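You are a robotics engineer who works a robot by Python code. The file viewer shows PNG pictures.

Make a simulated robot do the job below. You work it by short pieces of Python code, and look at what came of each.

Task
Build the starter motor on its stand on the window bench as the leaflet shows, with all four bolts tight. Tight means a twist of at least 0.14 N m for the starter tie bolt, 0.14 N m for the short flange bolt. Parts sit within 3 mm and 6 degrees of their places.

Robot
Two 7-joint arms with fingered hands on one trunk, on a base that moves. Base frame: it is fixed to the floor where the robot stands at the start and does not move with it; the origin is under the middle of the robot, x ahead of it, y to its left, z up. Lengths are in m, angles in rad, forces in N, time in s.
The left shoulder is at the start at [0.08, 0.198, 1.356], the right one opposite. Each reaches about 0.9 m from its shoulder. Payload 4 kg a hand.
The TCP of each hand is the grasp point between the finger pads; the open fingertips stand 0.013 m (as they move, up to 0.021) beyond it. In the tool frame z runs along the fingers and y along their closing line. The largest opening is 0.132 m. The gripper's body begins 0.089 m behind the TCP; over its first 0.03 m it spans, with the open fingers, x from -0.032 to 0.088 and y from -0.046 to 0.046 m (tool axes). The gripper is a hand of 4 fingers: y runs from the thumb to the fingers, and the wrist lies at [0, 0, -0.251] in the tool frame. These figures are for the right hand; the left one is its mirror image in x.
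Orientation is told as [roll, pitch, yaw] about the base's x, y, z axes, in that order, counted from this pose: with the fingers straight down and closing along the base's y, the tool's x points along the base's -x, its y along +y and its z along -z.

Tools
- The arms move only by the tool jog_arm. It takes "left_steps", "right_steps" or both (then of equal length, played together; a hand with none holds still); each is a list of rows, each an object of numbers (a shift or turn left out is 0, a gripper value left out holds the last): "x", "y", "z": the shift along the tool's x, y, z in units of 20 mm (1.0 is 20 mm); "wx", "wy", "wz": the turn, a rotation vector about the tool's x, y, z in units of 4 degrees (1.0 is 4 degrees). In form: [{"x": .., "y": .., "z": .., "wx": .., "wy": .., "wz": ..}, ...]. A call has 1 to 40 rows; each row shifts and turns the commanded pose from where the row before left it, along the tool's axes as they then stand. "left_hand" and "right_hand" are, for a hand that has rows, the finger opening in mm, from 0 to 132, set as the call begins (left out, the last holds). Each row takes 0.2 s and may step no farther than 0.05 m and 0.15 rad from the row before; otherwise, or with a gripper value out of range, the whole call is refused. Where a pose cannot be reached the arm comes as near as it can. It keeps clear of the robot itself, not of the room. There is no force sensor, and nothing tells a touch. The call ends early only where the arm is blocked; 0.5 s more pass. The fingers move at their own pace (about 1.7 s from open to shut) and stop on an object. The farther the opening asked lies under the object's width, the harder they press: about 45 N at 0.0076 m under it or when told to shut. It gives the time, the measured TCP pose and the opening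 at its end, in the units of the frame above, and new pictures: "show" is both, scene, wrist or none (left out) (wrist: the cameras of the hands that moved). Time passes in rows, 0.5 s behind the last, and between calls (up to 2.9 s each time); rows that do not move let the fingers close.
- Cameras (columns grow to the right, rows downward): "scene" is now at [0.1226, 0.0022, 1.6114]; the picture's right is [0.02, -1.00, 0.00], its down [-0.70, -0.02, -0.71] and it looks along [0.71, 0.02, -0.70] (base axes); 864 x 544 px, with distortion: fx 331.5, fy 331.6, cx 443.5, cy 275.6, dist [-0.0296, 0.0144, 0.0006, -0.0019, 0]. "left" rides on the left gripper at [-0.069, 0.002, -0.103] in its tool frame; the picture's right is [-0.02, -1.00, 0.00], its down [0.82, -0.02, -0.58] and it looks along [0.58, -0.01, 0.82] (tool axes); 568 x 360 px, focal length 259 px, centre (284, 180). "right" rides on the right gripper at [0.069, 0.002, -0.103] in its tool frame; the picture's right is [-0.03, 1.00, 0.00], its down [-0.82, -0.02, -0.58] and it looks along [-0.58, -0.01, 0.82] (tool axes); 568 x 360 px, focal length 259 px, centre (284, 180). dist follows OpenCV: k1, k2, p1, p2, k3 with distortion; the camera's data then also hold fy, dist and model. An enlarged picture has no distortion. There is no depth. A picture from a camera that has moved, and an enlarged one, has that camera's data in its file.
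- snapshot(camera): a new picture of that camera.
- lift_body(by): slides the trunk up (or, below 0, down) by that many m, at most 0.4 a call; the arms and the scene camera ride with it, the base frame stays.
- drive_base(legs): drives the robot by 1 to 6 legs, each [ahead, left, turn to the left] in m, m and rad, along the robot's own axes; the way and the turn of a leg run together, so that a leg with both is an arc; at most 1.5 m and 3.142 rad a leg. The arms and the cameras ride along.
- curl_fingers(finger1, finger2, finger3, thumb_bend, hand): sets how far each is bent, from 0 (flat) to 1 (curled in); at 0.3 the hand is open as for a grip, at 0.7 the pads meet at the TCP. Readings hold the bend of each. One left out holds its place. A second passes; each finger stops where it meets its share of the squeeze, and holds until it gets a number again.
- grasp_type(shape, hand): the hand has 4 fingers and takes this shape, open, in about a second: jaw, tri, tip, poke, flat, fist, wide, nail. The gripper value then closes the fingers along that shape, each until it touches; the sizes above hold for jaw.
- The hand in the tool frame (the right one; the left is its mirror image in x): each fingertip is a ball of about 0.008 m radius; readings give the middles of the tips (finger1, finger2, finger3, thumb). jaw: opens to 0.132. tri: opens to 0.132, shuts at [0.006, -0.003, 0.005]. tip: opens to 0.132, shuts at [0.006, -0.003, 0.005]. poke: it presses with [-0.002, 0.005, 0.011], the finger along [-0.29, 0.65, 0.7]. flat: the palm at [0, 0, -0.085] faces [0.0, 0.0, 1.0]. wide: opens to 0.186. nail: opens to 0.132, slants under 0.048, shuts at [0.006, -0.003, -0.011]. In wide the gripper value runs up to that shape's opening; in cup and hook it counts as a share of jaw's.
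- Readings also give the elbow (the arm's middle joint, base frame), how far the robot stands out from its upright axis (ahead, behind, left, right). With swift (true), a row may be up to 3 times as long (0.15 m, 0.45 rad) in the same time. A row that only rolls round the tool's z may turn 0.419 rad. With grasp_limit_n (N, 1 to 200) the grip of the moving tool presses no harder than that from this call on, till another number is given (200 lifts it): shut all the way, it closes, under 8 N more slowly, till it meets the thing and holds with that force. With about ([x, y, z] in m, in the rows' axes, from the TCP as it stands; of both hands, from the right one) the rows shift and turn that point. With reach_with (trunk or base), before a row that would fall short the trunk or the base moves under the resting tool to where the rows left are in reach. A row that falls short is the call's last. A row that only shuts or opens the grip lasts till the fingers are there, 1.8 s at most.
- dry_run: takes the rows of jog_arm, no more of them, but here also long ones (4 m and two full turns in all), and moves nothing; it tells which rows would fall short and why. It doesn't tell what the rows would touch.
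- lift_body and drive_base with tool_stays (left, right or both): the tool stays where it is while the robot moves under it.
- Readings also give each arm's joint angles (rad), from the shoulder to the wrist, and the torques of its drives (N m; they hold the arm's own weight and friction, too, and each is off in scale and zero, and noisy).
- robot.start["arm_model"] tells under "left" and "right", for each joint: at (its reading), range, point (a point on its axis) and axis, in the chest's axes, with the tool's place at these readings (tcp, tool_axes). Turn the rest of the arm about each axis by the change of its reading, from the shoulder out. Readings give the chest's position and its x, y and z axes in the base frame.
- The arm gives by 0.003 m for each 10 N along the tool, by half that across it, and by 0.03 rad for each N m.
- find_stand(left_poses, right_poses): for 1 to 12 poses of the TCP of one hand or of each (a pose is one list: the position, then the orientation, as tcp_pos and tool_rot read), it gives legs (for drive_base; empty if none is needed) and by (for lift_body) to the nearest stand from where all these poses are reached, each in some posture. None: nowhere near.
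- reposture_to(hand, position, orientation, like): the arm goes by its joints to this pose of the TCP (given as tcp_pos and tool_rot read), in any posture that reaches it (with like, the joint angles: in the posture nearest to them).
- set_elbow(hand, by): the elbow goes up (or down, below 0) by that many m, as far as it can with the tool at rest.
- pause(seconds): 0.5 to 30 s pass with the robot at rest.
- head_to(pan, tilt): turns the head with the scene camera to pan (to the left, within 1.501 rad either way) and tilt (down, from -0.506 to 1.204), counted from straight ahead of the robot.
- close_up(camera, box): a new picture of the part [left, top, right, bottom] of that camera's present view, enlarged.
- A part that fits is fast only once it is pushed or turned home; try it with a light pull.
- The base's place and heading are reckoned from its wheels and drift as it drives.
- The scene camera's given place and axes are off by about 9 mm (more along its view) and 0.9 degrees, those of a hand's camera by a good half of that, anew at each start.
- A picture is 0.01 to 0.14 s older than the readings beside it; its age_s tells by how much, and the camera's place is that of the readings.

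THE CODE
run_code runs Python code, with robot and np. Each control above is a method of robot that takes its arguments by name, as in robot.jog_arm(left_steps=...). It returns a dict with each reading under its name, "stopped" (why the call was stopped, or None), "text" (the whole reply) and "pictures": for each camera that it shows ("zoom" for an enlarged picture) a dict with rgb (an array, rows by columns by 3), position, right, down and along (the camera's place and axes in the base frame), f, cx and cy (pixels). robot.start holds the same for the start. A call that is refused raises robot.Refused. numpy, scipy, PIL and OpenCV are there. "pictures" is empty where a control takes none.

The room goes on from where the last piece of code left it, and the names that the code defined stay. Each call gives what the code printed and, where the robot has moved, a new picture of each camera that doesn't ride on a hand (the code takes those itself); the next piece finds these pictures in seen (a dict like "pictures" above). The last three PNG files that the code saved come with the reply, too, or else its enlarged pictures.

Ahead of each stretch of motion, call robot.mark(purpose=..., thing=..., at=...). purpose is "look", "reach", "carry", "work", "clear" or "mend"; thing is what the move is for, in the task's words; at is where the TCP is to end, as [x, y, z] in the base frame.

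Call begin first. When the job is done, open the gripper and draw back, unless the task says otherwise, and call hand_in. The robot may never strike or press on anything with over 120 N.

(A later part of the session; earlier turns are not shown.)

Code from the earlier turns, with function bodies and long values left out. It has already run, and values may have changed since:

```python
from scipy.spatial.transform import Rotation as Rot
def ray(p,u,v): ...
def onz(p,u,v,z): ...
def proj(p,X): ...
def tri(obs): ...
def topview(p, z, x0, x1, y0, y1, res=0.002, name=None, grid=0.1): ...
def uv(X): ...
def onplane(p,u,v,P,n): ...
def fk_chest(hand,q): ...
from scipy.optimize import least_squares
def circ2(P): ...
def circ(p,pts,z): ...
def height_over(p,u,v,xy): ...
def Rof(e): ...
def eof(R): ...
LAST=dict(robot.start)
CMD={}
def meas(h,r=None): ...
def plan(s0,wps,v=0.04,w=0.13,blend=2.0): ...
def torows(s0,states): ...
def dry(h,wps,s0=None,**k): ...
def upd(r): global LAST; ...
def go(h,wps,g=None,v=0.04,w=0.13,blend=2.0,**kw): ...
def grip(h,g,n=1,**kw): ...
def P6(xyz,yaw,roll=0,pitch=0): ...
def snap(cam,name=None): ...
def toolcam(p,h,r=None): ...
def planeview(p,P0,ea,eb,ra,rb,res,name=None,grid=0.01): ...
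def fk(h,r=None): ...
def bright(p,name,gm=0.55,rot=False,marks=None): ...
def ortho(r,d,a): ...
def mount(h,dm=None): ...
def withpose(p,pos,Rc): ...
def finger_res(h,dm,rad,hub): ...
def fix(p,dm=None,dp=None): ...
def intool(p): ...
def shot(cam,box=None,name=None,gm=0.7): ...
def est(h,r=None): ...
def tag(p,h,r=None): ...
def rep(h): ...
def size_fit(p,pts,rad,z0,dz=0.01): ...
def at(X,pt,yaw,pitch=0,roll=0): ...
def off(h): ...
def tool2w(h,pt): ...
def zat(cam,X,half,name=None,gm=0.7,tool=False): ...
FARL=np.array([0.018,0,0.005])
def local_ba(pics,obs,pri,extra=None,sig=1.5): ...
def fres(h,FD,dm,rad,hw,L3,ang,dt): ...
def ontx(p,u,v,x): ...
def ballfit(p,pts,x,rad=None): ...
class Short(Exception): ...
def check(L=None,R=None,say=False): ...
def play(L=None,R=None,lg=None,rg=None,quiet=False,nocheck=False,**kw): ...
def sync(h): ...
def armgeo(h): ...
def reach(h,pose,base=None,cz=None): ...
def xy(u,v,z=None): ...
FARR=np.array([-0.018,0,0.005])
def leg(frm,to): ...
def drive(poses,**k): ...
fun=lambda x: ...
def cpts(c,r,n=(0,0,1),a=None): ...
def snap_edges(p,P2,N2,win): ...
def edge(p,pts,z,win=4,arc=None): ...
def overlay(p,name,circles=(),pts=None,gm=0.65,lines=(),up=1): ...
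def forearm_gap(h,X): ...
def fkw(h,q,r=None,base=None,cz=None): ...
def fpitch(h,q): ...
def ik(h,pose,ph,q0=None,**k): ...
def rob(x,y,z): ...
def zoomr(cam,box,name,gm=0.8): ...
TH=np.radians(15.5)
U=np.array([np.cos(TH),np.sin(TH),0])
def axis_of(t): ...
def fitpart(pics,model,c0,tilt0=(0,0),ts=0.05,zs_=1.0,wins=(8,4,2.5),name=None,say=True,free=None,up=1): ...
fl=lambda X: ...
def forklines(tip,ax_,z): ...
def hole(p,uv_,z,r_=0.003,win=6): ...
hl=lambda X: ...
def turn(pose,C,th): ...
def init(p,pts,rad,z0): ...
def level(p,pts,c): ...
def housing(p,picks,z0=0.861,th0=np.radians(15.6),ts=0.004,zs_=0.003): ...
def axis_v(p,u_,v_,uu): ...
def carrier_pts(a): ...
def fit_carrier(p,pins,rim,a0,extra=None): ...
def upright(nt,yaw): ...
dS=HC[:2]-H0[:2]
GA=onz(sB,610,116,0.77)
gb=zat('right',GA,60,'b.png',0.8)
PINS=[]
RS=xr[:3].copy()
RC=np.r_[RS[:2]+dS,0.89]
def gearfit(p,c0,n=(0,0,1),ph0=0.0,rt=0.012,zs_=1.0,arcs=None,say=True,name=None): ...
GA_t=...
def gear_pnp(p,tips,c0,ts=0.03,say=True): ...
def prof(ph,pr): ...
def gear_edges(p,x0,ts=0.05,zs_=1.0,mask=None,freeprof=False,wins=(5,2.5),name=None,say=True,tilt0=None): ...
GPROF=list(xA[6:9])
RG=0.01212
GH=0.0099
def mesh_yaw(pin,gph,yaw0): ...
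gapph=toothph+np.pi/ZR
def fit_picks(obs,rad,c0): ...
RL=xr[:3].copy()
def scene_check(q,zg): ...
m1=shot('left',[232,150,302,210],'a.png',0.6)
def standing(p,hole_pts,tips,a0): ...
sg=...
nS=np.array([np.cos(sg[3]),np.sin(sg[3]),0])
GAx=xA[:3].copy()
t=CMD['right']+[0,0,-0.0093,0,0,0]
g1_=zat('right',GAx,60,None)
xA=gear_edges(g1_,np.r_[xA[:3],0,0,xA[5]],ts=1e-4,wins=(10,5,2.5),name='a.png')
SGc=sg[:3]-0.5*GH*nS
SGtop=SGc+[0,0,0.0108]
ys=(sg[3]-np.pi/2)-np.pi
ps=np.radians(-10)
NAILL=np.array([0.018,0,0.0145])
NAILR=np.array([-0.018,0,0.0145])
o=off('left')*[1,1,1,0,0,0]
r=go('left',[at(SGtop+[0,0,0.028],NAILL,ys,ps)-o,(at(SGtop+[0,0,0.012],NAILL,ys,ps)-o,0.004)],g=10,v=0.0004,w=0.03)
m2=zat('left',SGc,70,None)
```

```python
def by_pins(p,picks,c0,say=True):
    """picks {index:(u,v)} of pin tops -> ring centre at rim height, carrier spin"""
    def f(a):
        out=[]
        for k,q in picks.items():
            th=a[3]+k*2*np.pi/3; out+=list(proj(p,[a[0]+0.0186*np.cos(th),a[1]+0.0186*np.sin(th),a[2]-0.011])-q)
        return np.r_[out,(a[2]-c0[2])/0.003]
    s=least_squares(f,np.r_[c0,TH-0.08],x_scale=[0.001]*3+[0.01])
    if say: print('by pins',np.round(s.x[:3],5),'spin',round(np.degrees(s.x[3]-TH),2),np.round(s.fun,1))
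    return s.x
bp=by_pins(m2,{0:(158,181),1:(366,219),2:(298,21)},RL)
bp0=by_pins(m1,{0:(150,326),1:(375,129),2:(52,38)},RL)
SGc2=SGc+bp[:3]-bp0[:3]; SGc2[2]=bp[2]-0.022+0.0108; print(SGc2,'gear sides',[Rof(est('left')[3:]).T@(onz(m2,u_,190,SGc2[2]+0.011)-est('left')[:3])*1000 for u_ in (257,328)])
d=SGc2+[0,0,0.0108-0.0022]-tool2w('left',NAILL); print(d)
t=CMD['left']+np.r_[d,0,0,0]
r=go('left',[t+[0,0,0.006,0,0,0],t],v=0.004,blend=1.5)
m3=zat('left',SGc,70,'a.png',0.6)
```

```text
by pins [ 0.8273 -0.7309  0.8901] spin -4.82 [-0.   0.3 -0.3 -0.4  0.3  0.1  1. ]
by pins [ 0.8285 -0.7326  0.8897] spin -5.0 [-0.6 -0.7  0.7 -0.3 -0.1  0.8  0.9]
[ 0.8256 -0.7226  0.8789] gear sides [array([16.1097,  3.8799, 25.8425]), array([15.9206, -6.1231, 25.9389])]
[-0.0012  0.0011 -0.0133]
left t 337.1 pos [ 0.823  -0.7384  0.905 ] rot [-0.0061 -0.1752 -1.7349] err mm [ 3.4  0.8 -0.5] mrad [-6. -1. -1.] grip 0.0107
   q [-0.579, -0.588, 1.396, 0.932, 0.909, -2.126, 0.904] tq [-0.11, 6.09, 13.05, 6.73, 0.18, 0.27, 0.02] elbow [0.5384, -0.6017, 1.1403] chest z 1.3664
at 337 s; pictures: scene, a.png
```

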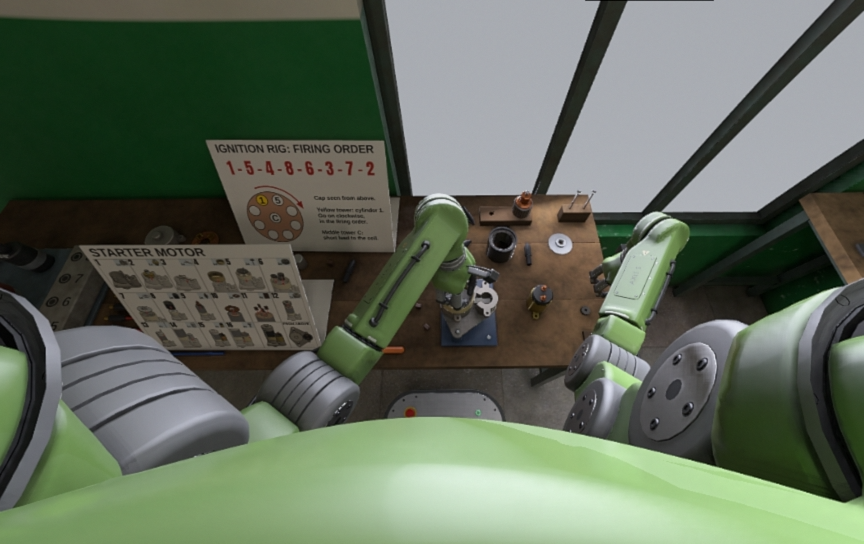

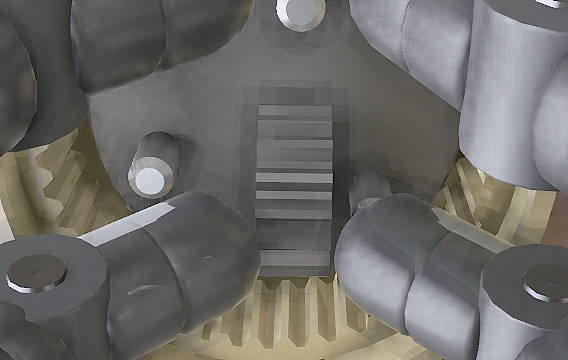

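```python
t=CMD['left']+[0,0,-0.002,0,0,0]
r=go('left',[t],v=0.002,blend=1,quiet=True)
r=grip('left',0,n=4,grasp_limit_n=5); print(r['left_fingertips'])
m3=zat('left',SGc,70,'a.png',0.6)
r=go('left',[t+[0,0,0.006,0,0,0]],v=0.003,blend=1.5); print(r['left_fingertips'])
m4=zat('left',SGc+[0,0,0.006],70,'b.png',0.6)
```

```text
left t 338.9 pos [ 0.8231 -0.7382  0.9046] rot [-0.0041 -0.1744 -1.7352] err mm [3.5 0.9 1.1] mrad [-4.  0. -1.] grip 0.0011
   q [-0.579, -0.588, 1.395, 0.932, 0.906, -2.122, 0.902] tq [0.16, 5.43, 10.99, 4.8, 0.16, 0.08, 0.01] elbow [0.5358, -0.6018, 1.1372] chest z 1.3664
[[-0.0181, 0.0062, 0.0039], [0.018, 0.0081, 0.0042], [0.0179, -0.006, 0.0039], [-0.0177, -0.0062, 0.0042]]
left t 340.2 pos [ 0.8228 -0.7377  0.9087] rot [-0.0056 -0.1755 -1.7346] err mm [ 3.2  1.5 -0.8] mrad [-6. -1. -1.] grip 0.001
   q [-0.578, -0.595, 1.41, 0.932, 0.916, -2.138, 0.913] tq [0.53, 6.44, 12.87, 6.23, 0.33, 0.15, 0.0] elbow [0.5371, -0.6024, 1.1357] chest z 1.3664
[[-0.0181, 0.0062, 0.0039], [0.018, 0.0081, 0.0042], [0.0179, -0.006, 0.0039], [-0.0177, -0.0062, 0.0042]]
at 340 s; pictures: scene, a.png, b.png
```

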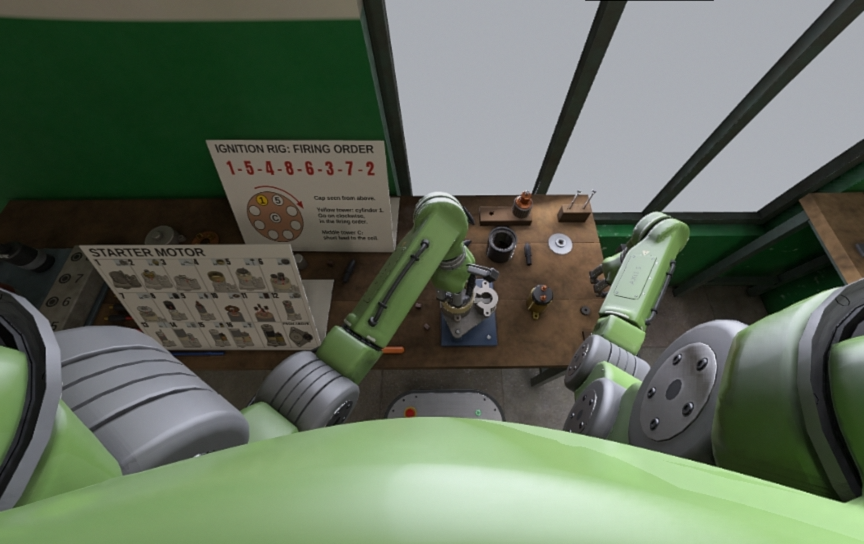

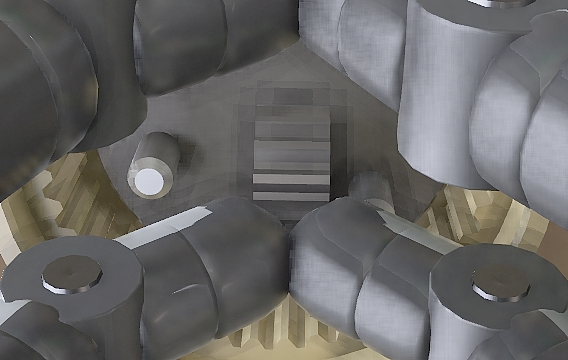

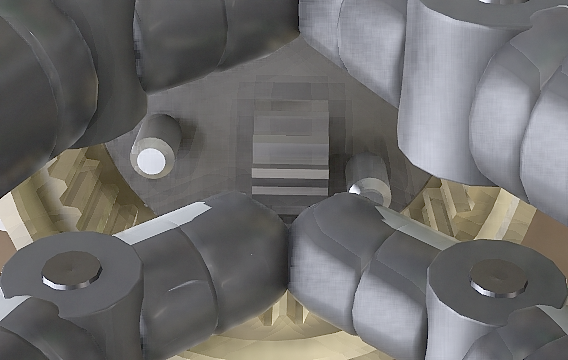

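```python
GP=np.array([0.018,0.001,0.0145+0.0086])   # gear's middle in the tool frame
yd=np.radians(-254.5); rd_=np.radians(-40)
spot=xy(0.672,-0.806)
zc_=0.7595+0.0108*np.cos(rd_)+0.005*abs(np.sin(rd_))
o=off('left')*[1,1,1,0,0,0]
robot.mark(purpose='mend',thing='planet gear',at=list(at(np.r_[spot,zc_],GP,yd,0,rd_)[:3]))
w=[(CMD['left']+[0,0,0.028,0,0,0],0.008),at(np.r_[xy(0.65,-0.83),0.905],GP,np.radians(-170),np.radians(-5),0)-o,at(np.r_[spot,0.85],GP,np.radians(-240),0,np.radians(-20))-o,(at(np.r_[spot,zc_+0.02],GP,yd,0,rd_)-o,0.015)]
print(reach('left',w[-1][0]))
r=go('left',w,v=0.025,w=0.12,g=0,grasp_limit_n=7); print(r['left_fingertips'])
m4=zat('left',GP,80,'a.png',0.6,tool=True); ss=zat('scene',np.r_[spot,0.78],50,'b.png',0.7)
```

```text
(-28, np.float64(0.203), (-27, -8))
left t 346.9 pos [ 0.8436 -0.5852  0.8084] rot [-0.6932 -0.0002  1.8434] err mm [ 2.2 -0.2 -1.8] mrad [ 5. -0.  2.] grip 0.0006
   q [-0.478, -0.59, 0.361, 1.747, -0.091, -1.075, -2.232] tq [0.87, 1.67, 7.35, 6.74, -0.31, 0.48, -0.03] elbow [0.3952, -0.5654, 1.0535] chest z 1.3652
[[-0.0181, 0.0062, 0.0039], [0.0182, 0.0066, 0.0039], [0.0178, -0.0058, 0.0041], [-0.0177, -0.0062, 0.0042]]
at 347 s; pictures: scene, a.png, b.png
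```

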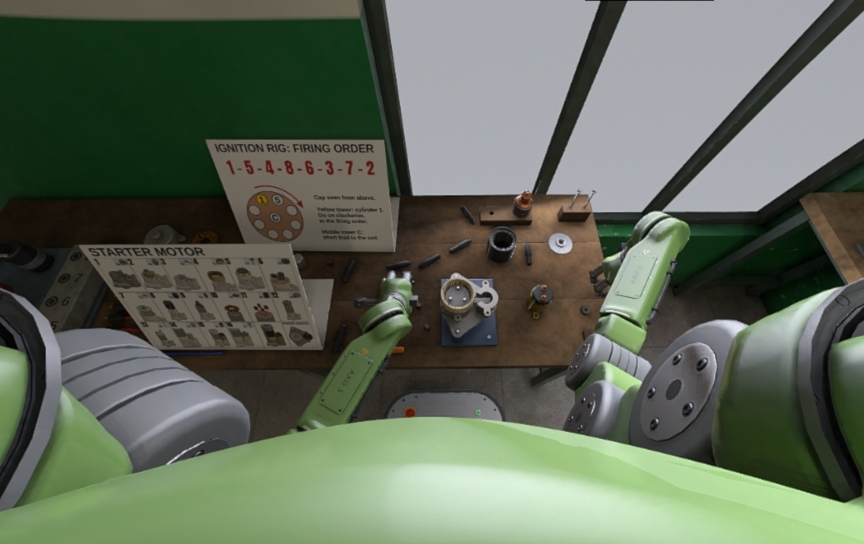

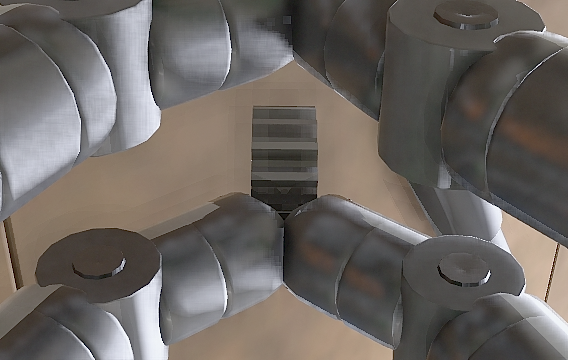

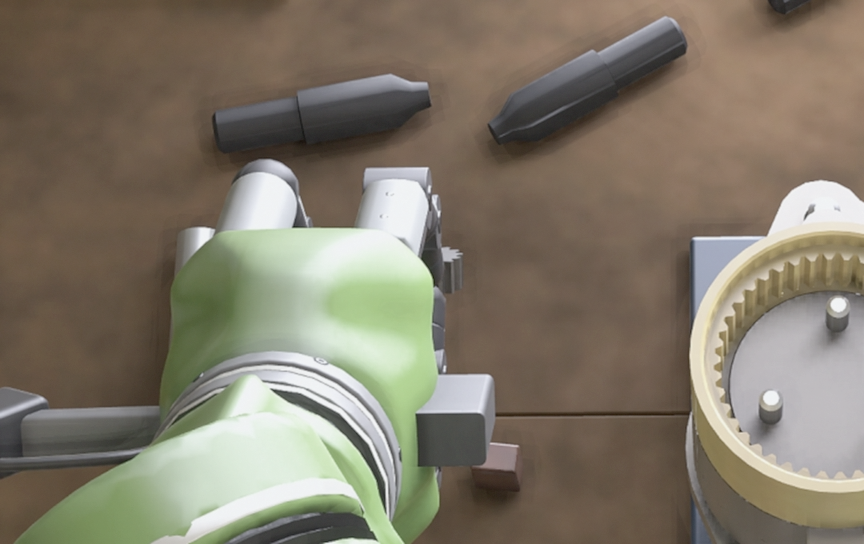

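```python
dz=zc_+0.0005-tool2w('left',GP)[2]; t=CMD['left']+[0,0,dz,0,0,0]
r=go('left',[t],v=0.006,blend=1.5)
flat=np.r_[spot-0.004*U[:2],0.7695]; yq=np.radians(-164.5-70)
st=np.vstack([[t]*2,plan(t,[(t+np.r_[-0.016*U[:2],0.010,0,0,0],0.006),at(flat+[0,0,0.04],NAILL,yq)-o],v=0.012,w=0.1)])
r=play(L=st,lg=22); print(r['left_fingertips'])
m4=zat('left',flat,80,'a.png',0.6)
```

```text
left t 348.2 pos [ 0.8433 -0.5843  0.7907] rot [-0.6928 -0.0004  1.8443] err mm [ 1.9  0.7 -1. ] mrad [ 5. -0.  3.] grip 0.0006
   q [-0.476, -0.567, 0.333, 1.7, -0.124, -1.018, -2.225] tq [0.89, 0.8, 7.57, 6.78, -0.2, 0.45, -0.03] elbow [0.3969, -0.5623, 1.051] chest z 1.3652
left t 352.1 pos [ 0.8482 -0.5841  0.8231] rot [ 0.0017 -0.0019  2.1903] err mm [ 2.7  0.9 -1.7] mrad [ 2. -2. -0.] grip 0.0225
   q [-0.269, -0.276, 0.675, 1.332, 0.745, -2.15, -1.777] tq [0.76, 7.36, 11.08, 6.2, 0.11, -0.01, 0.05] elbow [0.5396, -0.5855, 1.0623] chest z 1.3636
[[-0.0178, 0.019, 0.0046], [0.0179, 0.0198, 0.0054], [0.0179, -0.0192, 0.0053], [-0.0183, -0.0192, 0.005]]
at 352 s; pictures: scene, a.png
```

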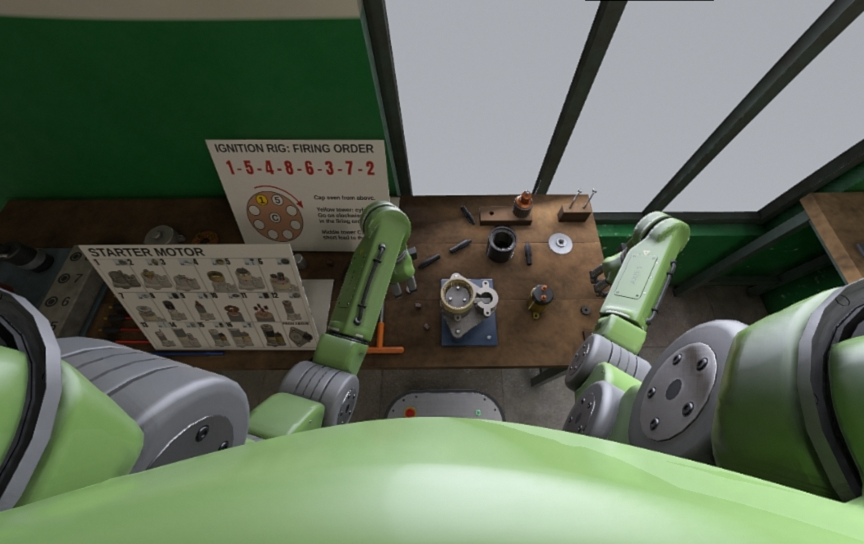

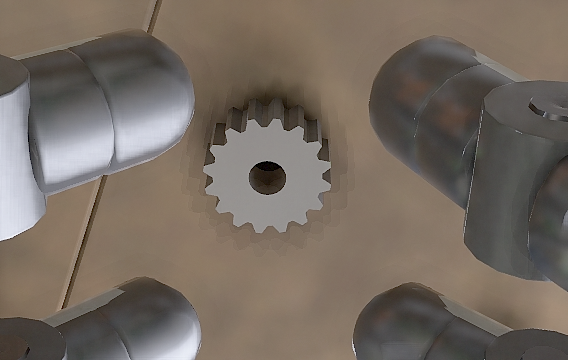

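```python
import inspect
print(CMD)
rep('left');rep('right')
```

```text
{'left': array([ 0.8455, -0.585 ,  0.8248,  0.    ,  0.    , -4.0928]), 'right': array([ 0.9809, -1.091 ,  0.7932,  0.    ,  0.    ,  0.2705])}
left t 352.1 pos [ 0.8482 -0.5841  0.8231] rot [ 0.0017 -0.0019  2.1903] err mm [ 2.7  0.9 -1.7] mrad [ 2. -2. -0.] grip 0.0225
   q [-0.269, -0.276, 0.675, 1.332, 0.745, -2.15, -1.777] tq [0.76, 7.36, 11.08, 6.2, 0.11, -0.01, 0.05] elbow [0.5396, -0.5855, 1.0623] chest z 1.3636
right t 352.1 pos [ 0.9798 -1.0902  0.7928] rot [-0.0036  0.0029  0.2663] err mm [-1.1  0.8 -0.4] mrad [-4.  3. -4.] grip 0.0015
   q [0.579, -0.066, 0.543, 1.15, 2.482, 1.988, 0.339] tq [-0.93, 9.05, 10.4, 5.48, 0.02, 0.06, 0.01] elbow [0.6831, -0.9962, 1.0661] chest z 1.3636
at 352 s; pictures: none, as the robot has not moved
```

```python
print(flat, GPROF, GH, RG, FARL, FARR, NAILL, NAILR, PINS, RC, RS, dS, gapph)
ps=shot('scene',None,'s.png')
pl=shot('left',None,'l.png'); pr=shot('right',None,'r.png')
```

```text
[ 0.8591 -0.5982  0.7695] [np.float64(0.01027884485606174), np.float64(0.05180704417816339), np.float64(0.15027071213919493)] 0.0099 0.01212 [0.018 0.    0.005] [-0.018  0.     0.005] [0.018  0.     0.0145] [-0.018   0.      0.0145] [array([0.0181, 0.0034, 0.879 ]), array([-0.0123,  0.014 ,  0.879 ]), array([-0.0061, -0.0178,  0.879 ])] [ 0.8287 -0.7326  0.89  ] [ 0.8262 -0.7308  0.89  ] [ 0.0024 -0.0018] 0.07273828092240534
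at 352 s; pictures: s.png, l.png, r.png
```

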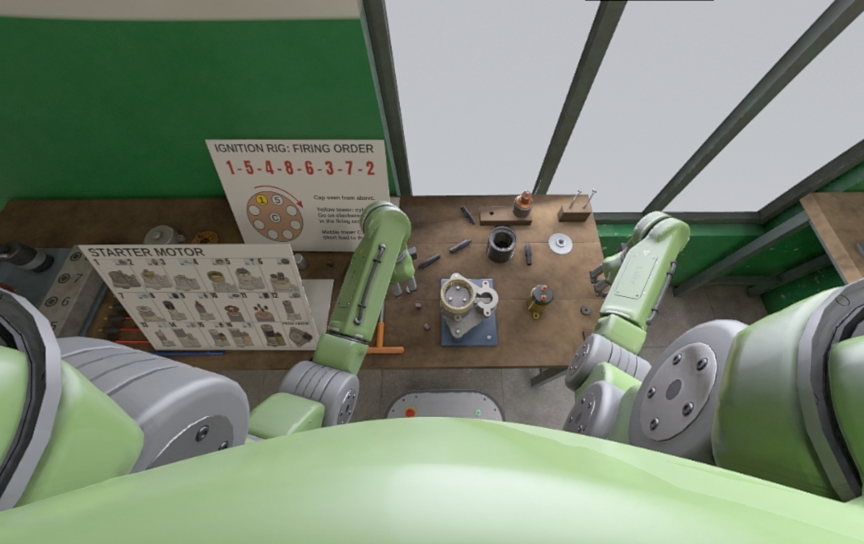

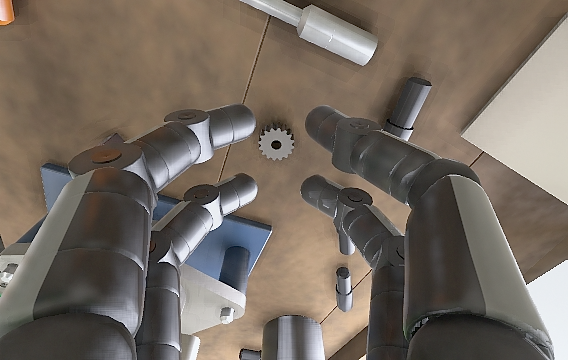

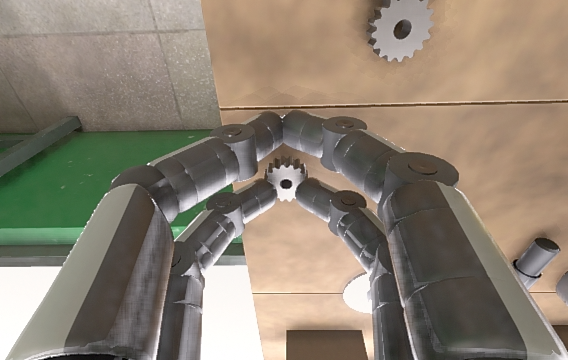

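```python
m5=zat('left',flat,24,'m5.png')
g0=onz(m5,267,178,0.7699); print(g0, proj(m5,flat))
a5=zat('right',[-0.018,0,0.013],34,'a5.png',tool=True)
print(a5['rgb'].shape)
```

```text
[ 0.8582 -0.5983  0.7699] [281.4825 182.6331]
(360, 568, 3)
at 352 s; pictures: m5.png, a5.png
```

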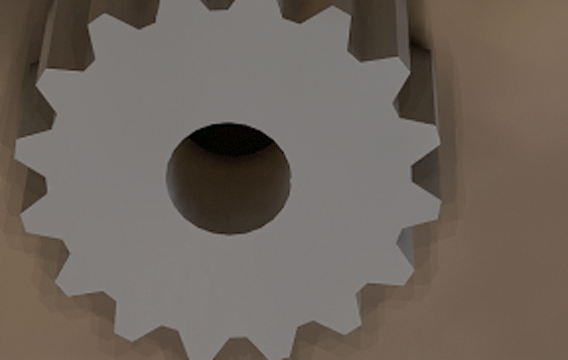

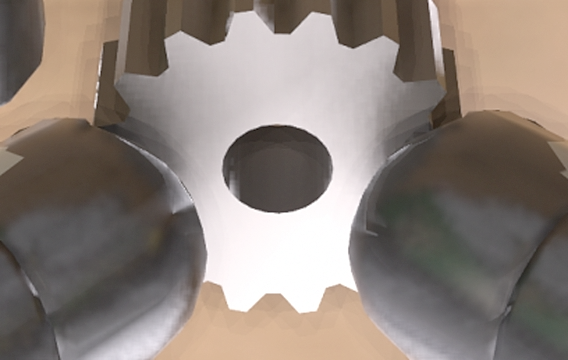

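```python
m5=zat('left',flat+[0.002,0,0],32,'m5.png')
# find hole centre from earlier zoom
g0=np.array([0.8582,-0.5983,0.7699])
import itertools
def phase_search(p,c,mask=None,ts=0.05,zs_=1.0,tilt=(0,0)):
    best=None
    for ph in np.radians(np.arange(0,22.5,3.75)):
        try: x=gear_edges(p,np.r_[c,tilt,ph],ts=ts,zs_=zs_,mask=mask,say=False,wins=(8,4,2.5))
        except Exception as e: continue
        # score: edge hits near outline
        Rm=Rot.from_rotvec([x[3],x[4],0]).as_matrix(); A,B=prof(x[5],GPROF)
        P2=proj(p,x[:3]+np.c_[A,np.zeros(len(A))]@Rm.T); P3=proj(p,x[:3]+np.c_[A+0.01*B,np.zeros(len(A))]@Rm.T)
        T2=P3-P2; N2=np.c_[T2[:,1],-T2[:,0]]; N2/=np.linalg.norm(N2,axis=1)[:,None]
        E,k=snap_edges(p,P2,N2,3); s=(np.abs(((P2[k]-E)*N2[k]).sum(1))<1.2).sum()
        if best is None or s>best[0]: best=(s,x)
    return best[1]
print(proj(m5,g0))
```

```text
[253.5809 161.4615]
at 352 s; pictures: m5.png
```

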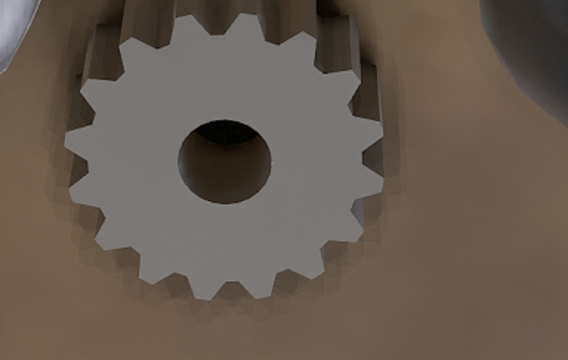

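```python
g0=onz(m5,224.5,161.5,0.7699)
x1=phase_search(m5,g0,ts=0.01,zs_=0.002)
x1=gear_edges(m5,x1,ts=0.01,zs_=0.002,tilt0=(0,0),name='o1.png')
at5=intool(a5)
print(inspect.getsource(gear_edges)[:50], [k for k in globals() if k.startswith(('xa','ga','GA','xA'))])
print(onz(at5,277.5,168,0.013))
```

```text
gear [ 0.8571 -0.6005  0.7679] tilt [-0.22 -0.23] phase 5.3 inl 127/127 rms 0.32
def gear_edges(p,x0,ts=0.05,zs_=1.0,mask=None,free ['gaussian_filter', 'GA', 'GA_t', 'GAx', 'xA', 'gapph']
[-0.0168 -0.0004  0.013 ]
at 352 s; pictures: o1.png
```

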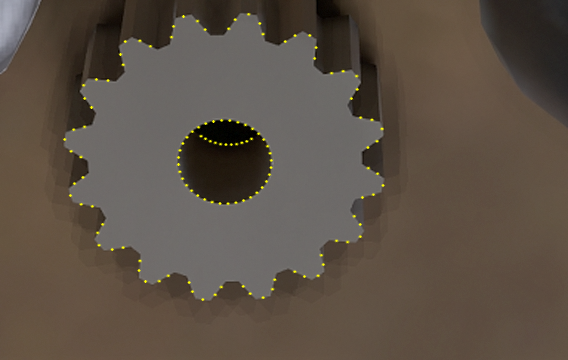

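```python
def w2tool(h,X,pose=None):
    e=est(h) if pose is None else pose
    return Rof(e[3:]).T@(np.asarray(X)-e[:3])
c=tool2w('right',[-0.0168,-0.0004,0.013])
mk=lambda u,v: not ((u<215 and v>115+0.0*u) or (u>345 and v>105))
xA2=phase_search(a5,c,mask=mk,ts=0.1)
xA2=gear_edges(a5,xA2,ts=0.1,mask=mk,tilt0=(0,0),name='o2.png')
print('in tool',w2tool('right',xA2[:3]), 'left gear in tool', w2tool('left',x1[:3]))
print(xA, GA, GA_t, GAx)
print(LAST['text'])
```

```text
gear [ 0.9967 -1.0862  0.7791] tilt [-0.06  0.23] phase 1.3 inl 78/82 rms 0.32
in tool [-0.0174 -0.0004  0.0137] left gear in tool [0.0187 0.0022 0.0552]
[ 0.9979 -1.0865  0.77    0.      0.     -2.728   0.0103  0.0518  0.1503] [ 0.9972 -1.0884  0.77  ] [(287, 100), (320, 101), (350, 115), (376, 139), (392, 170), (391, 202), (375, 231), (348, 254), (317, 264), (284, 264), (252, 252), (228, 229), (213, 198), (213, 167), (228, 136), (255, 112)] [ 0.9972 -1.0862  0.7707]
t: 352.1
left_tcp_pos: [0.8477, -0.5833, 0.8239]
left_tool_rot: [0.003, -0.001, 2.191]
left_grip_width: 0.0225
left_shape: tip
left_bend: [0.64, 0.64, 0.63, 0.63]
left_fingertips: [[-0.0178, 0.019, 0.0046], [0.0179, 0.0198, 0.0054], [0.0179, -0.0192, 0.0053], [-0.0183, -0.0192, 0.005]]
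left_joint angles: [-0.269, -0.276, 0.675, 1.332, 0.745, -2.15, -1.777]
left_joint torques: [0.76, 7.36, 11.08, 6.2, 0.11, -0.01, 0.05]
left_elbow: [0.5396, -0.5855, 1.0623]
right_tcp_pos: [0.9794, -1.0902, 0.7935]
right_tool_rot: [-0.003, 0.005, 0.266]
right_grip_width: 0.0015
right_shape: tip
right_bend: [0.71, 0.67, 0.67, 0.7]
right_fingertips: [[0.018, 0.0054, 0.005], [-0.0178, 0.0122, 0.0058], [-0.0185, -0.013, 0.0057], [0.0177, -0.0073, 0.0051]]
right_joint angles: [0.579, -0.066, 0.543, 1.15, 2.482, 1.988, 0.339]
right_joint torques: [-0.93, 9.05, 10.4, 5.48, 0.02, 0.06, 0.01]
right_elbow: [0.6831, -0.9962, 1.0661]
left joints allow a turn about the tool's z of: [1.222, -4.887]
trunk travel left (down, up): [-0.778, 0.062]
robot x, y, heading: [0.4627, -0.7949, 0.267]
stands out: [0.493, 0.275, 0.28, 0.476]
chest position: [0.4663, -0.7964, 1.3636]
chest axes: [[0.9639, 0.2661, -0.0019], [-0.2661, 0.9639, 0.0007], [0.002, -0.0002, 1.0]]
head pan, tilt: [-0.002, 1.148]
at 352 s; pictures: o2.png
```

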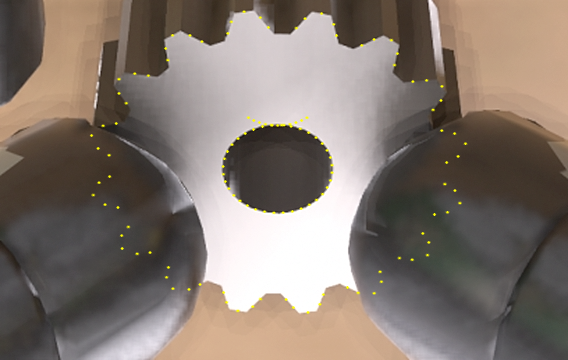

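```python
GAtool=w2tool('right',xA2[:3]); gphA=xA2[5]-est('right')[5]
yawA=mesh_yaw(PINS[0],gphA,TH+np.radians(-4.7)); print('yawA',np.degrees(yawA-TH))
pin0=np.r_[RC[:2]+PINS[0][:2],0.879]
hovA=at(np.r_[pin0[:2],0.890+0.010+0.012],GAtool,yawA); hovA[:3]-=off('right')[:3]
print(hovA)
yl=CMD['left'][5]
Lpre=at(x1[:3]+[0,0,0.011],[0.018,0.0003,0.012],yl); Lpre[:3]-=off('left')[:3]
Ls=plan(CMD['left'],[Lpre],v=0.012)
up=CMD['right'].copy(); up[2]=0.86
mid=P6(xy(0.66,-1.12,0.935),(yawA+CMD['right'][5])/2)
Rs=plan(CMD['right'],[(up,0.025),(P6(xy(0.70,-1.27,0.925),CMD['right'][5]),0.03),(mid,0.035),(hovA+[0,0,0.008,0,0,0],0.035),(hovA,0.008)])
print(uv(CMD['right'][:2]),len(Ls),len(Rs))
print(check(Ls,None), check(None,Rs))
```

```text
yawA -7.92217308321293
[ 0.8306 -0.7319  0.9261  0.      0.      0.1323]
[ 0.6537 -1.3135] 5 19
True True
at 352 s; pictures: scene
```

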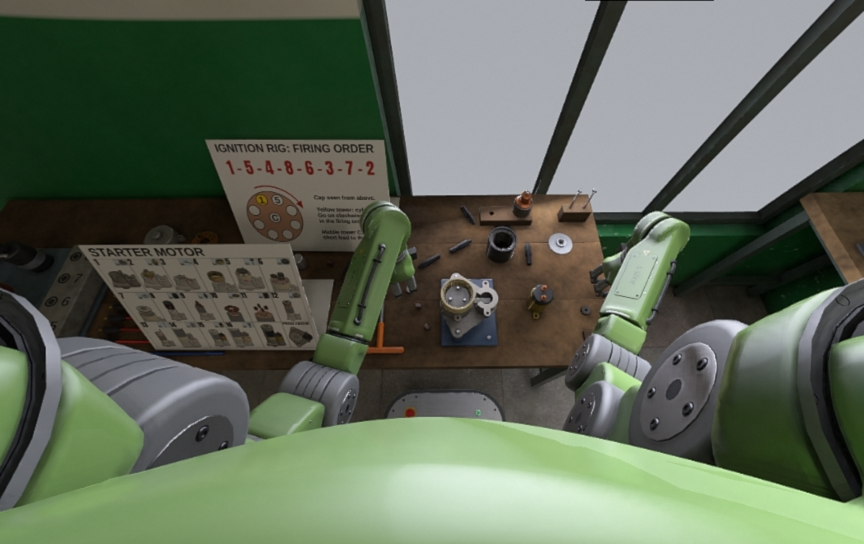

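```python
up=CMD['right'].copy(); up[2]=0.86; up[:2]=xy(0.652,-1.295)
mid=P6(xy(0.63,-1.13,0.94),(yawA+CMD['right'][5])/2)
Rs=plan(CMD['right'],[(up,0.022),(mid,0.035),(hovA+[0,0,0.012,0,0,0],0.035),(hovA,0.008)])
robot.mark(purpose='carry',thing='planet gear',at=[float(v) for v in hovA[:3]])
play(L=Ls,R=Rs)
m6=zat('left',x1[:3],42,'m6.png')
a6=zat('right',[-0.0174,0,0.03],60,'a6.png',tool=True)
pr=shot('right',None,'r.png')
```

```text
left t 356.6 pos [ 0.8488 -0.5867  0.7914] rot [ 0.0018 -0.0017  2.1901] err mm [ 4.7 -0.1 -1.2] mrad [ 2. -2. -0.] grip 0.0225
   q [-0.276, -0.187, 0.489, 1.353, 0.679, -2.035, -1.836] tq [0.55, 7.34, 10.55, 5.96, 0.02, 0.05, 0.01] elbow [0.5395, -0.5851, 1.0526] chest z 1.3681
right t 356.6 pos [ 0.8292 -0.7304  0.9241] rot [-0.0064 -0.0041  0.1348] err mm [-1.4  1.5 -2. ] mrad [-6. -4.  2.] grip 0.0015
   q [-0.522, -0.447, 0.941, 1.491, 2.047, 2.627, 1.138] tq [-0.8, 5.41, 10.74, 5.42, 0.09, 0.03, 0.05] elbow [0.6198, -0.9383, 1.0861] chest z 1.3681
at 357 s; pictures: scene, m6.png, a6.png, r.png
```

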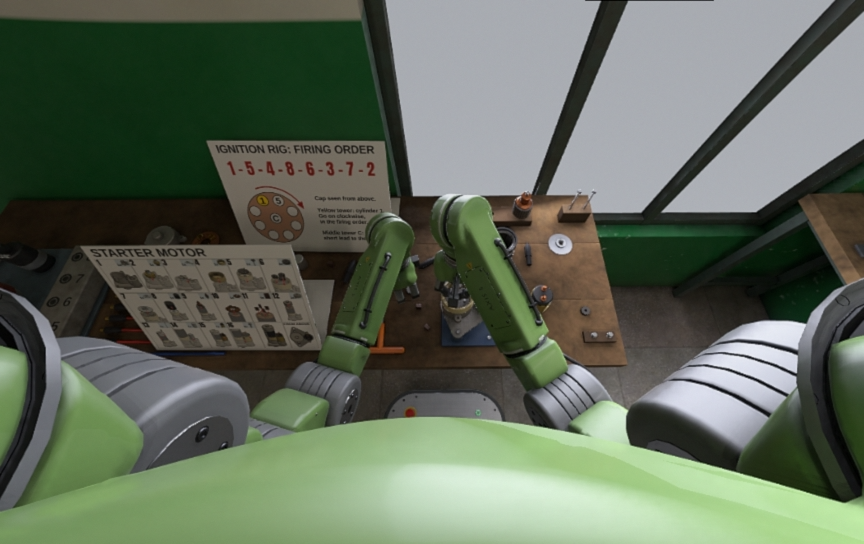

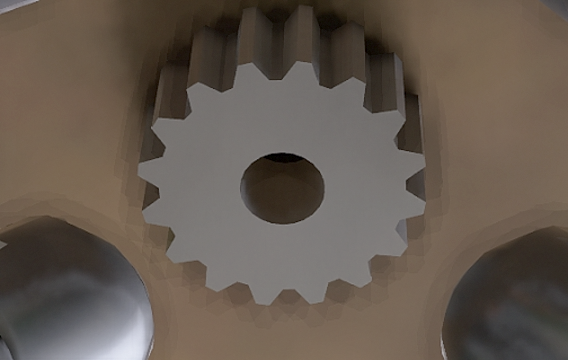

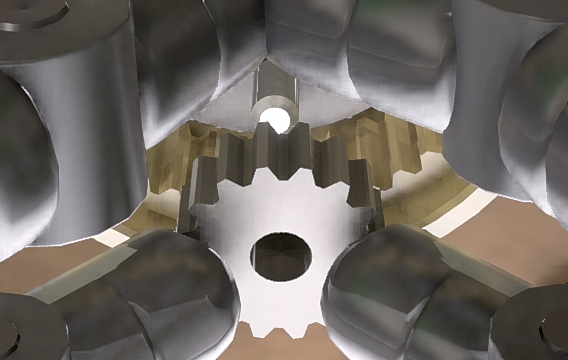

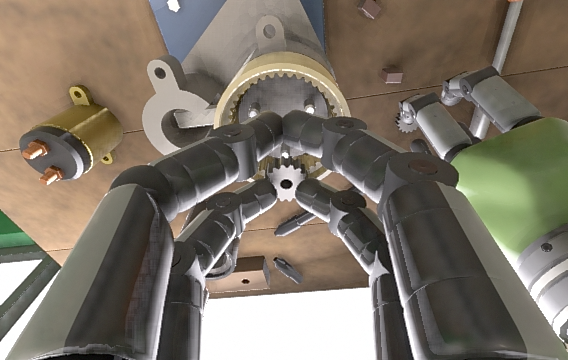

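```python
a7=shot('right',[205,62,365,163.4],'a7.png')
a8=zat('right',pin0,22,'a8.png')
x2=gear_edges(m6,np.r_[onz(m6,282,188,0.769),0,0,x1[5]],ts=0.01,zs_=0.01,wins=(8,4,2.5),name='o1.png')
print(w2tool('left',x2[:3]))
```

```text
gear [ 0.8576 -0.6014  0.7679] tilt [-0.21 -0.21] phase 5.4 inl 122/125 rms 0.26
[0.0171 0.0013 0.0235]
at 357 s; pictures: a7.png, a8.png, o1.png
```

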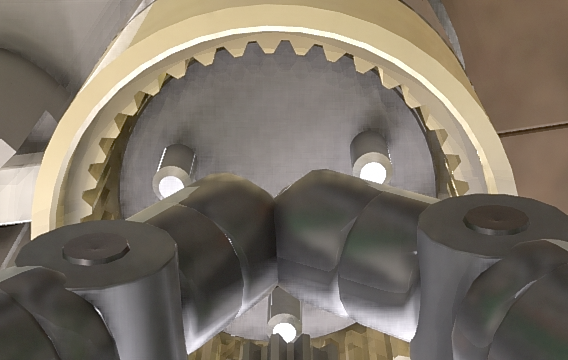

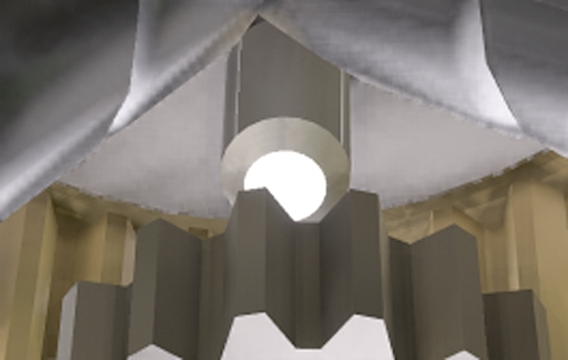

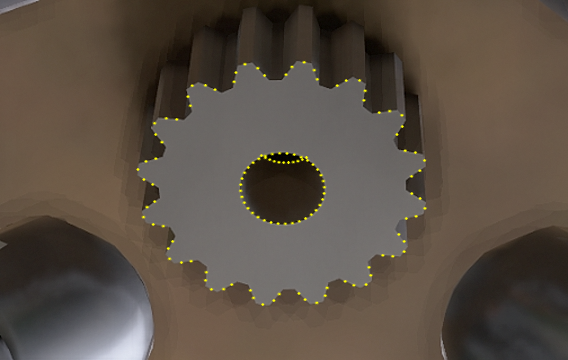

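```python
bp=by_pins(a7,{0:(284.7,332.5),1:(373,173),2:(171.5,186.5)},RC)
xr=fitpart(a7,[(0.038,0,[(-95,95)]),(0.0345,0,[(-95,95)])],bp[:3],ts=0.02,name='o2.png',wins=(6,3,2))
P0=onz(a8,285.5,186.5,bp[2]-0.011); print(P0, pin0, tool2w('right',GAtool))
c=tool2w('right',GAtool)
print(proj(a6,c))
```

```text
by pins [ 0.8277 -0.7328  0.8919] spin -4.93 [-0.2 -0.5  0.3  0.  -0.1  0.4  0.6]
fit [ 0.8285 -0.7328  0.8903] tilt deg [ 0.25 -0.09] free [] inliers 102/108 rms 0.43
[ 0.8461 -0.7294  0.8809] [ 0.8468 -0.7292  0.879 ] [ 0.8465 -0.7286  0.9105]
[280.1437 256.6365]
at 357 s; pictures: o2.png
```

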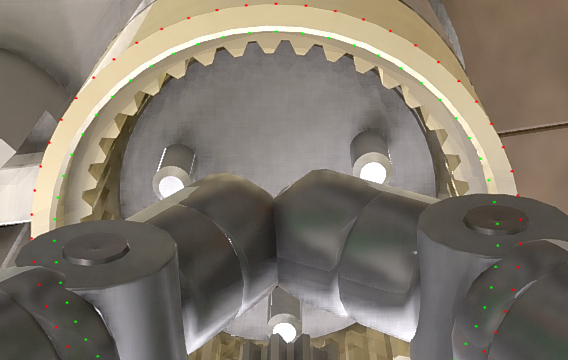

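```python
def shift_to(h,pt,X,dyaw=0):
    """command pose that brings tool point pt to world X (keeping the present error)"""
    p=CMD[h].copy(); e=est(h)
    if dyaw:
        p=turn(p,p[:3]+Rof(e[3:])@np.asarray(pt),dyaw)
    p[:3]+=np.asarray(X)-tool2w(h,pt); return p
Rt=shift_to('right',GAtool,[0.8466,-0.7293,0.8935]); Rt[3]+=0.005; Rt[4]+=0.003
Lt=shift_to('left',[0.018,0.0003,0.0125],x2[:3])
robot.mark(purpose='carry',thing='planet gear',at=[float(v) for v in Rt[:3]])
play(L=plan(CMD['left'],[Lt],v=0.005),R=plan(CMD['right'],[Rt],v=0.007))
a9=shot('right',[205,62,365,163.4],'a9.png')
a10=zat('right',[-0.0174,0,0.02],40,'a10.png',tool=True)
m7=zat('left',x2[:3],42,'m7.png')
print(tool2w('right',GAtool))
```

```text
left t 358.7 pos [ 0.8465 -0.5866  0.7805] rot [ 0.0016 -0.002   2.1897] err mm [ 3.8 -0.1 -1.2] mrad [ 2. -2. -1.] grip 0.0225
   q [-0.276, -0.18, 0.464, 1.339, 0.653, -1.988, -1.862] tq [0.36, 7.28, 10.42, 6.12, 0.01, 0.03, 0.04] elbow [0.539, -0.5847, 1.0503] chest z 1.3681
right t 358.7 pos [ 0.8286 -0.7327  0.9058] rot [0.0008 0.0005 0.134 ] err mm [-2.1 -0.1 -3.4] mrad [-4. -3.  2.] grip 0.0015
   q [-0.511, -0.421, 0.848, 1.525, 2.119, 2.55, 1.194] tq [-0.82, 5.1, 9.91, 5.53, 0.07, -0.02, -0.01] elbow [0.6161, -0.9404, 1.0779] chest z 1.3681
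[ 0.8459 -0.7308  0.8921]
at 359 s; pictures: scene, a9.png, a10.png, m7.png
```

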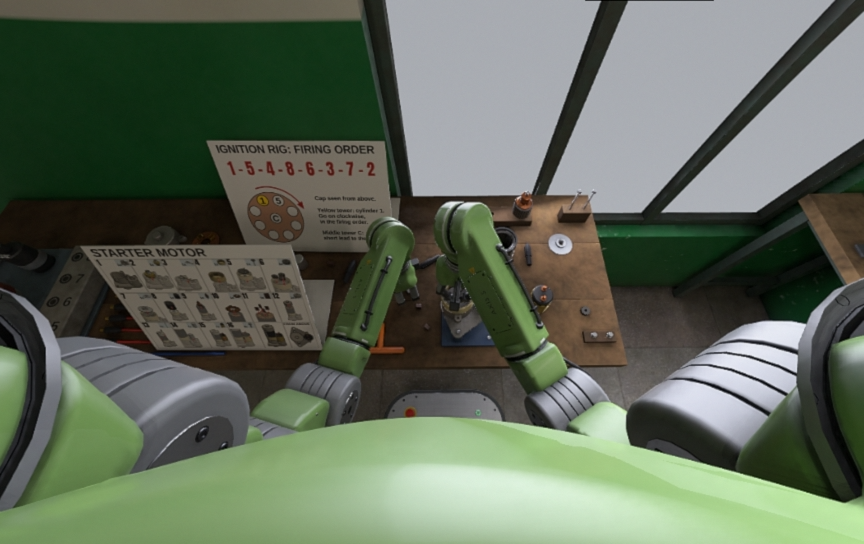

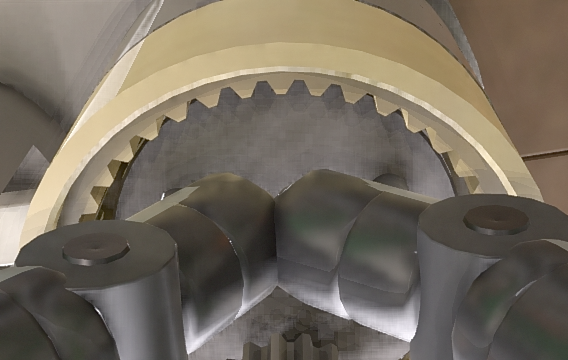

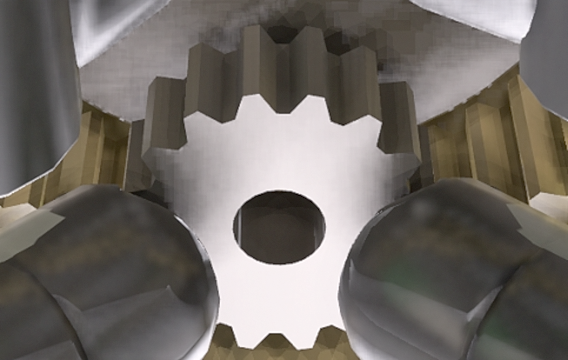

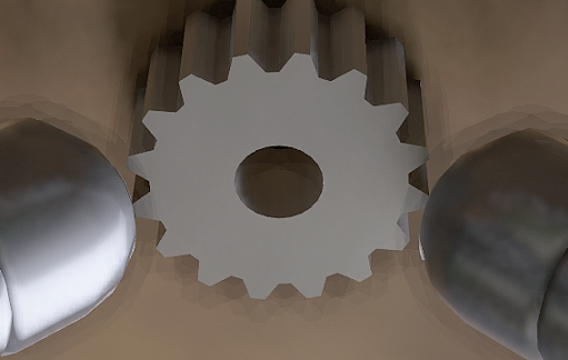

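```python
xr0=fitpart(a7,[(0.0345,0,[(-85,85)]),(0.036,0,[(-85,85)])],[0.8284,-0.7327,0.8905],ts=0.002,free=[(1,0)],name='o1.png',wins=(4,2.5),zs_=0.001)
xr=fitpart(a9,[(0.0345,0,[(-70,70)]),(xr0[5],0,[(-70,70)])],[0.8284,-0.7327,0.8905],ts=0.002,name='o2.png',wins=(5,2.5),zs_=0.001)
x3=gear_edges(m7,np.r_[onz(m7,279,182,0.768),0,0,x1[5]],ts=0.01,zs_=0.01,wins=(8,4,2.5))
print(w2tool('left',x3[:3]))
```

```text
fit [ 0.8285 -0.7328  0.8901] tilt deg [ 0. -0.] free [35.3] inliers 83/90 rms 0.32
fit [ 0.8282 -0.733   0.89  ] tilt deg [ 0. -0.] free [] inliers 77/89 rms 0.51
gear [ 0.8572 -0.6012  0.7686] tilt [ 0.   -0.06] phase 5.4 inl 118/123 rms 0.28
[ 0.0181 -0.0002  0.0119]
at 359 s; pictures: o1.png, o2.png
```

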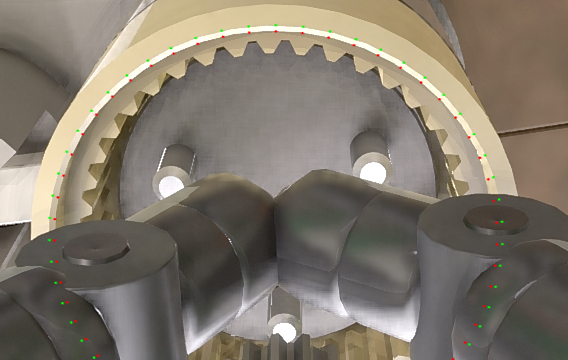

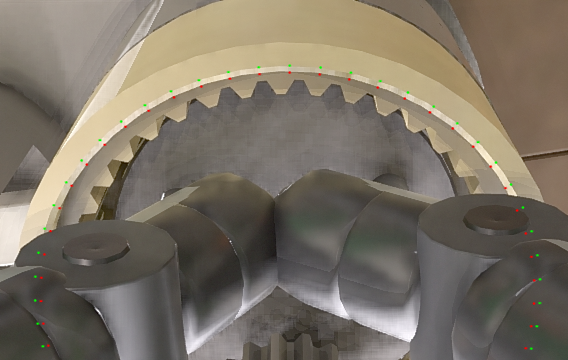

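```python
Rt=shift_to('right',GAtool,[0.8466,-0.7295,0.8912])
Rs=plan(CMD['right'],[Rt],v=0.002); Rs=np.vstack([Rs,[Rs[-1]]*(4-len(Rs))]) if len(Rs)<4 else Rs
robot.mark(purpose='reach',thing='planet gear',at=[float(v) for v in CMD['left'][:3]])
play(L=np.array([CMD['left']]*len(Rs)),R=Rs,lg=0,grasp_limit_n=5)
print(tool2w('right',GAtool)); print(LAST['left_fingertips'],LAST['right_fingertips'])
m8=zat('left',[0.018,0,0.013],38,'m8.png',tool=True)
a10=zat('right',[-0.0174,0,0.02],40,'a10.png',tool=True)
```

```text
left t 360.6 pos [ 0.8465 -0.5862  0.7812] rot [ 0.0004 -0.0004  2.1912] err mm [ 3.8  0.2 -0.5] mrad [ 0. -0.  1.] grip 0.0005
   q [-0.274, -0.182, 0.466, 1.34, 0.654, -1.988, -1.861] tq [0.38, 5.98, 9.11, 5.51, -0.03, -0.12, 0.0] elbow [0.539, -0.5847, 1.0503] chest z 1.3681
right t 360.6 pos [ 0.8303 -0.731   0.906 ] rot [ 0.0013 -0.0011  0.1349] err mm [-1.1  0.3 -2.4] mrad [-4. -4.  3.] grip 0.0015
   q [-0.513, -0.412, 0.845, 1.52, 2.121, 2.546, 1.197] tq [-0.78, 5.59, 10.62, 4.96, -0.09, -0.01, 0.0] elbow [0.6179, -0.9418, 1.0734] chest z 1.3681
[ 0.8476 -0.7291  0.8923]
[[-0.0173, 0.0071, 0.0042], [0.0176, 0.0129, 0.0047], [0.0185, -0.0116, 0.0045], [-0.018, -0.0037, 0.0055]] [[0.018, 0.0054, 0.005], [-0.0178, 0.0122, 0.0058], [-0.0185, -0.013, 0.0057], [0.0177, -0.0073, 0.0051]]
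at 361 s; pictures: scene, m8.png, a10.png
```

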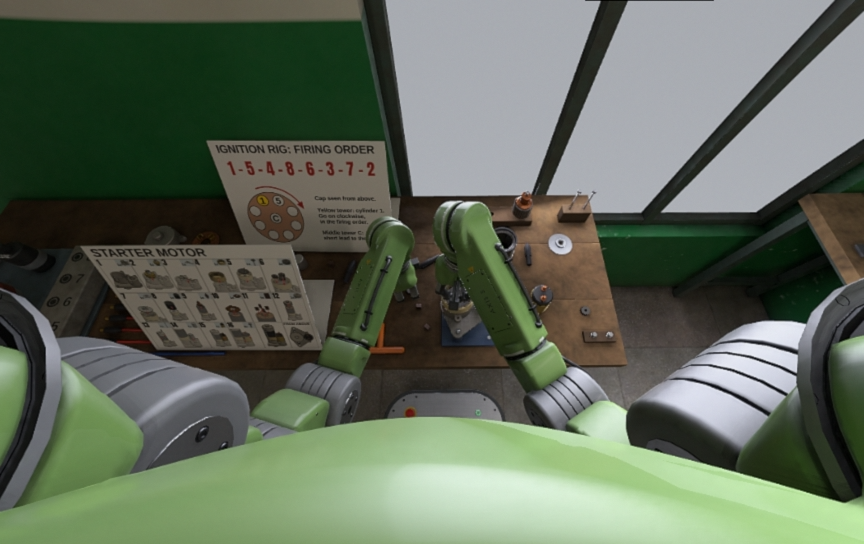

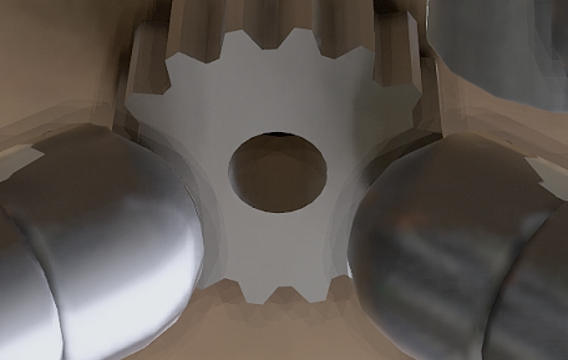

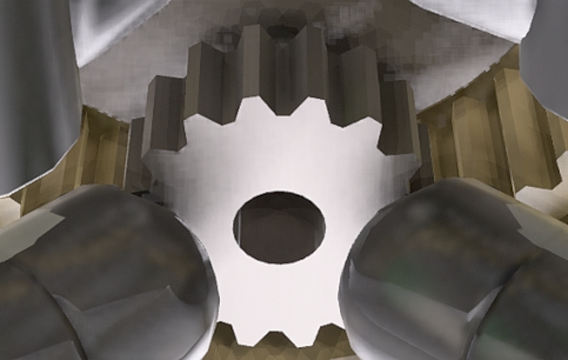

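```python
Rt=CMD['right'].copy(); Rt[2]-=0.0088
Lt=CMD['left'].copy(); Lt[2]+=0.02
robot.mark(purpose='carry',thing='planet gear',at=[float(v) for v in Rt[:3]])
play(L=plan(CMD['left'],[Lt],v=0.005),R=plan(CMD['right'],[Rt],v=0.0022))
print(tool2w('right',GAtool)); print(LAST['left_fingertips'],LAST['right_fingertips'])
m8=zat('left',[0.018,0,0.013],38,'m8.png',tool=True)
a10=zat('right',[-0.0174,0,0.02],40,'a10.png',tool=True)
```

```text
left t 362.3 pos [ 0.8471 -0.5858  0.7994] rot [ 0.0012 -0.0014  2.1905] err mm [ 4.3  0.6 -2.3] mrad [ 1. -1.  0.] grip 0.0004
   q [-0.274, -0.204, 0.513, 1.368, 0.696, -2.066, -1.82] tq [0.5, 7.0, 10.76, 6.39, 0.12, -0.04, 0.09] elbow [0.5389, -0.5842, 1.0568] chest z 1.3681
right t 362.3 pos [ 0.8293 -0.7309  0.8973] rot [-0.0002 -0.0011  0.134 ] err mm [-2.1  0.4 -2.2] mrad [-5. -4.  2.] grip 0.0015
   q [-0.515, -0.4, 0.806, 1.529, 2.149, 2.51, 1.229] tq [-0.51, 5.36, 9.76, 4.79, 0.05, 0.03, 0.05] elbow [0.6171, -0.939, 1.074] chest z 1.3681
[ 0.8466 -0.729   0.8836]
[[-0.0173, 0.0071, 0.0042], [0.0176, 0.0129, 0.0047], [0.0185, -0.0116, 0.0045], [-0.018, -0.0037, 0.0055]] [[0.018, 0.0054, 0.005], [-0.0178, 0.0122, 0.0058], [-0.0185, -0.013, 0.0057], [0.0177, -0.0073, 0.0051]]
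at 362 s; pictures: scene, m8.png, a10.png
```

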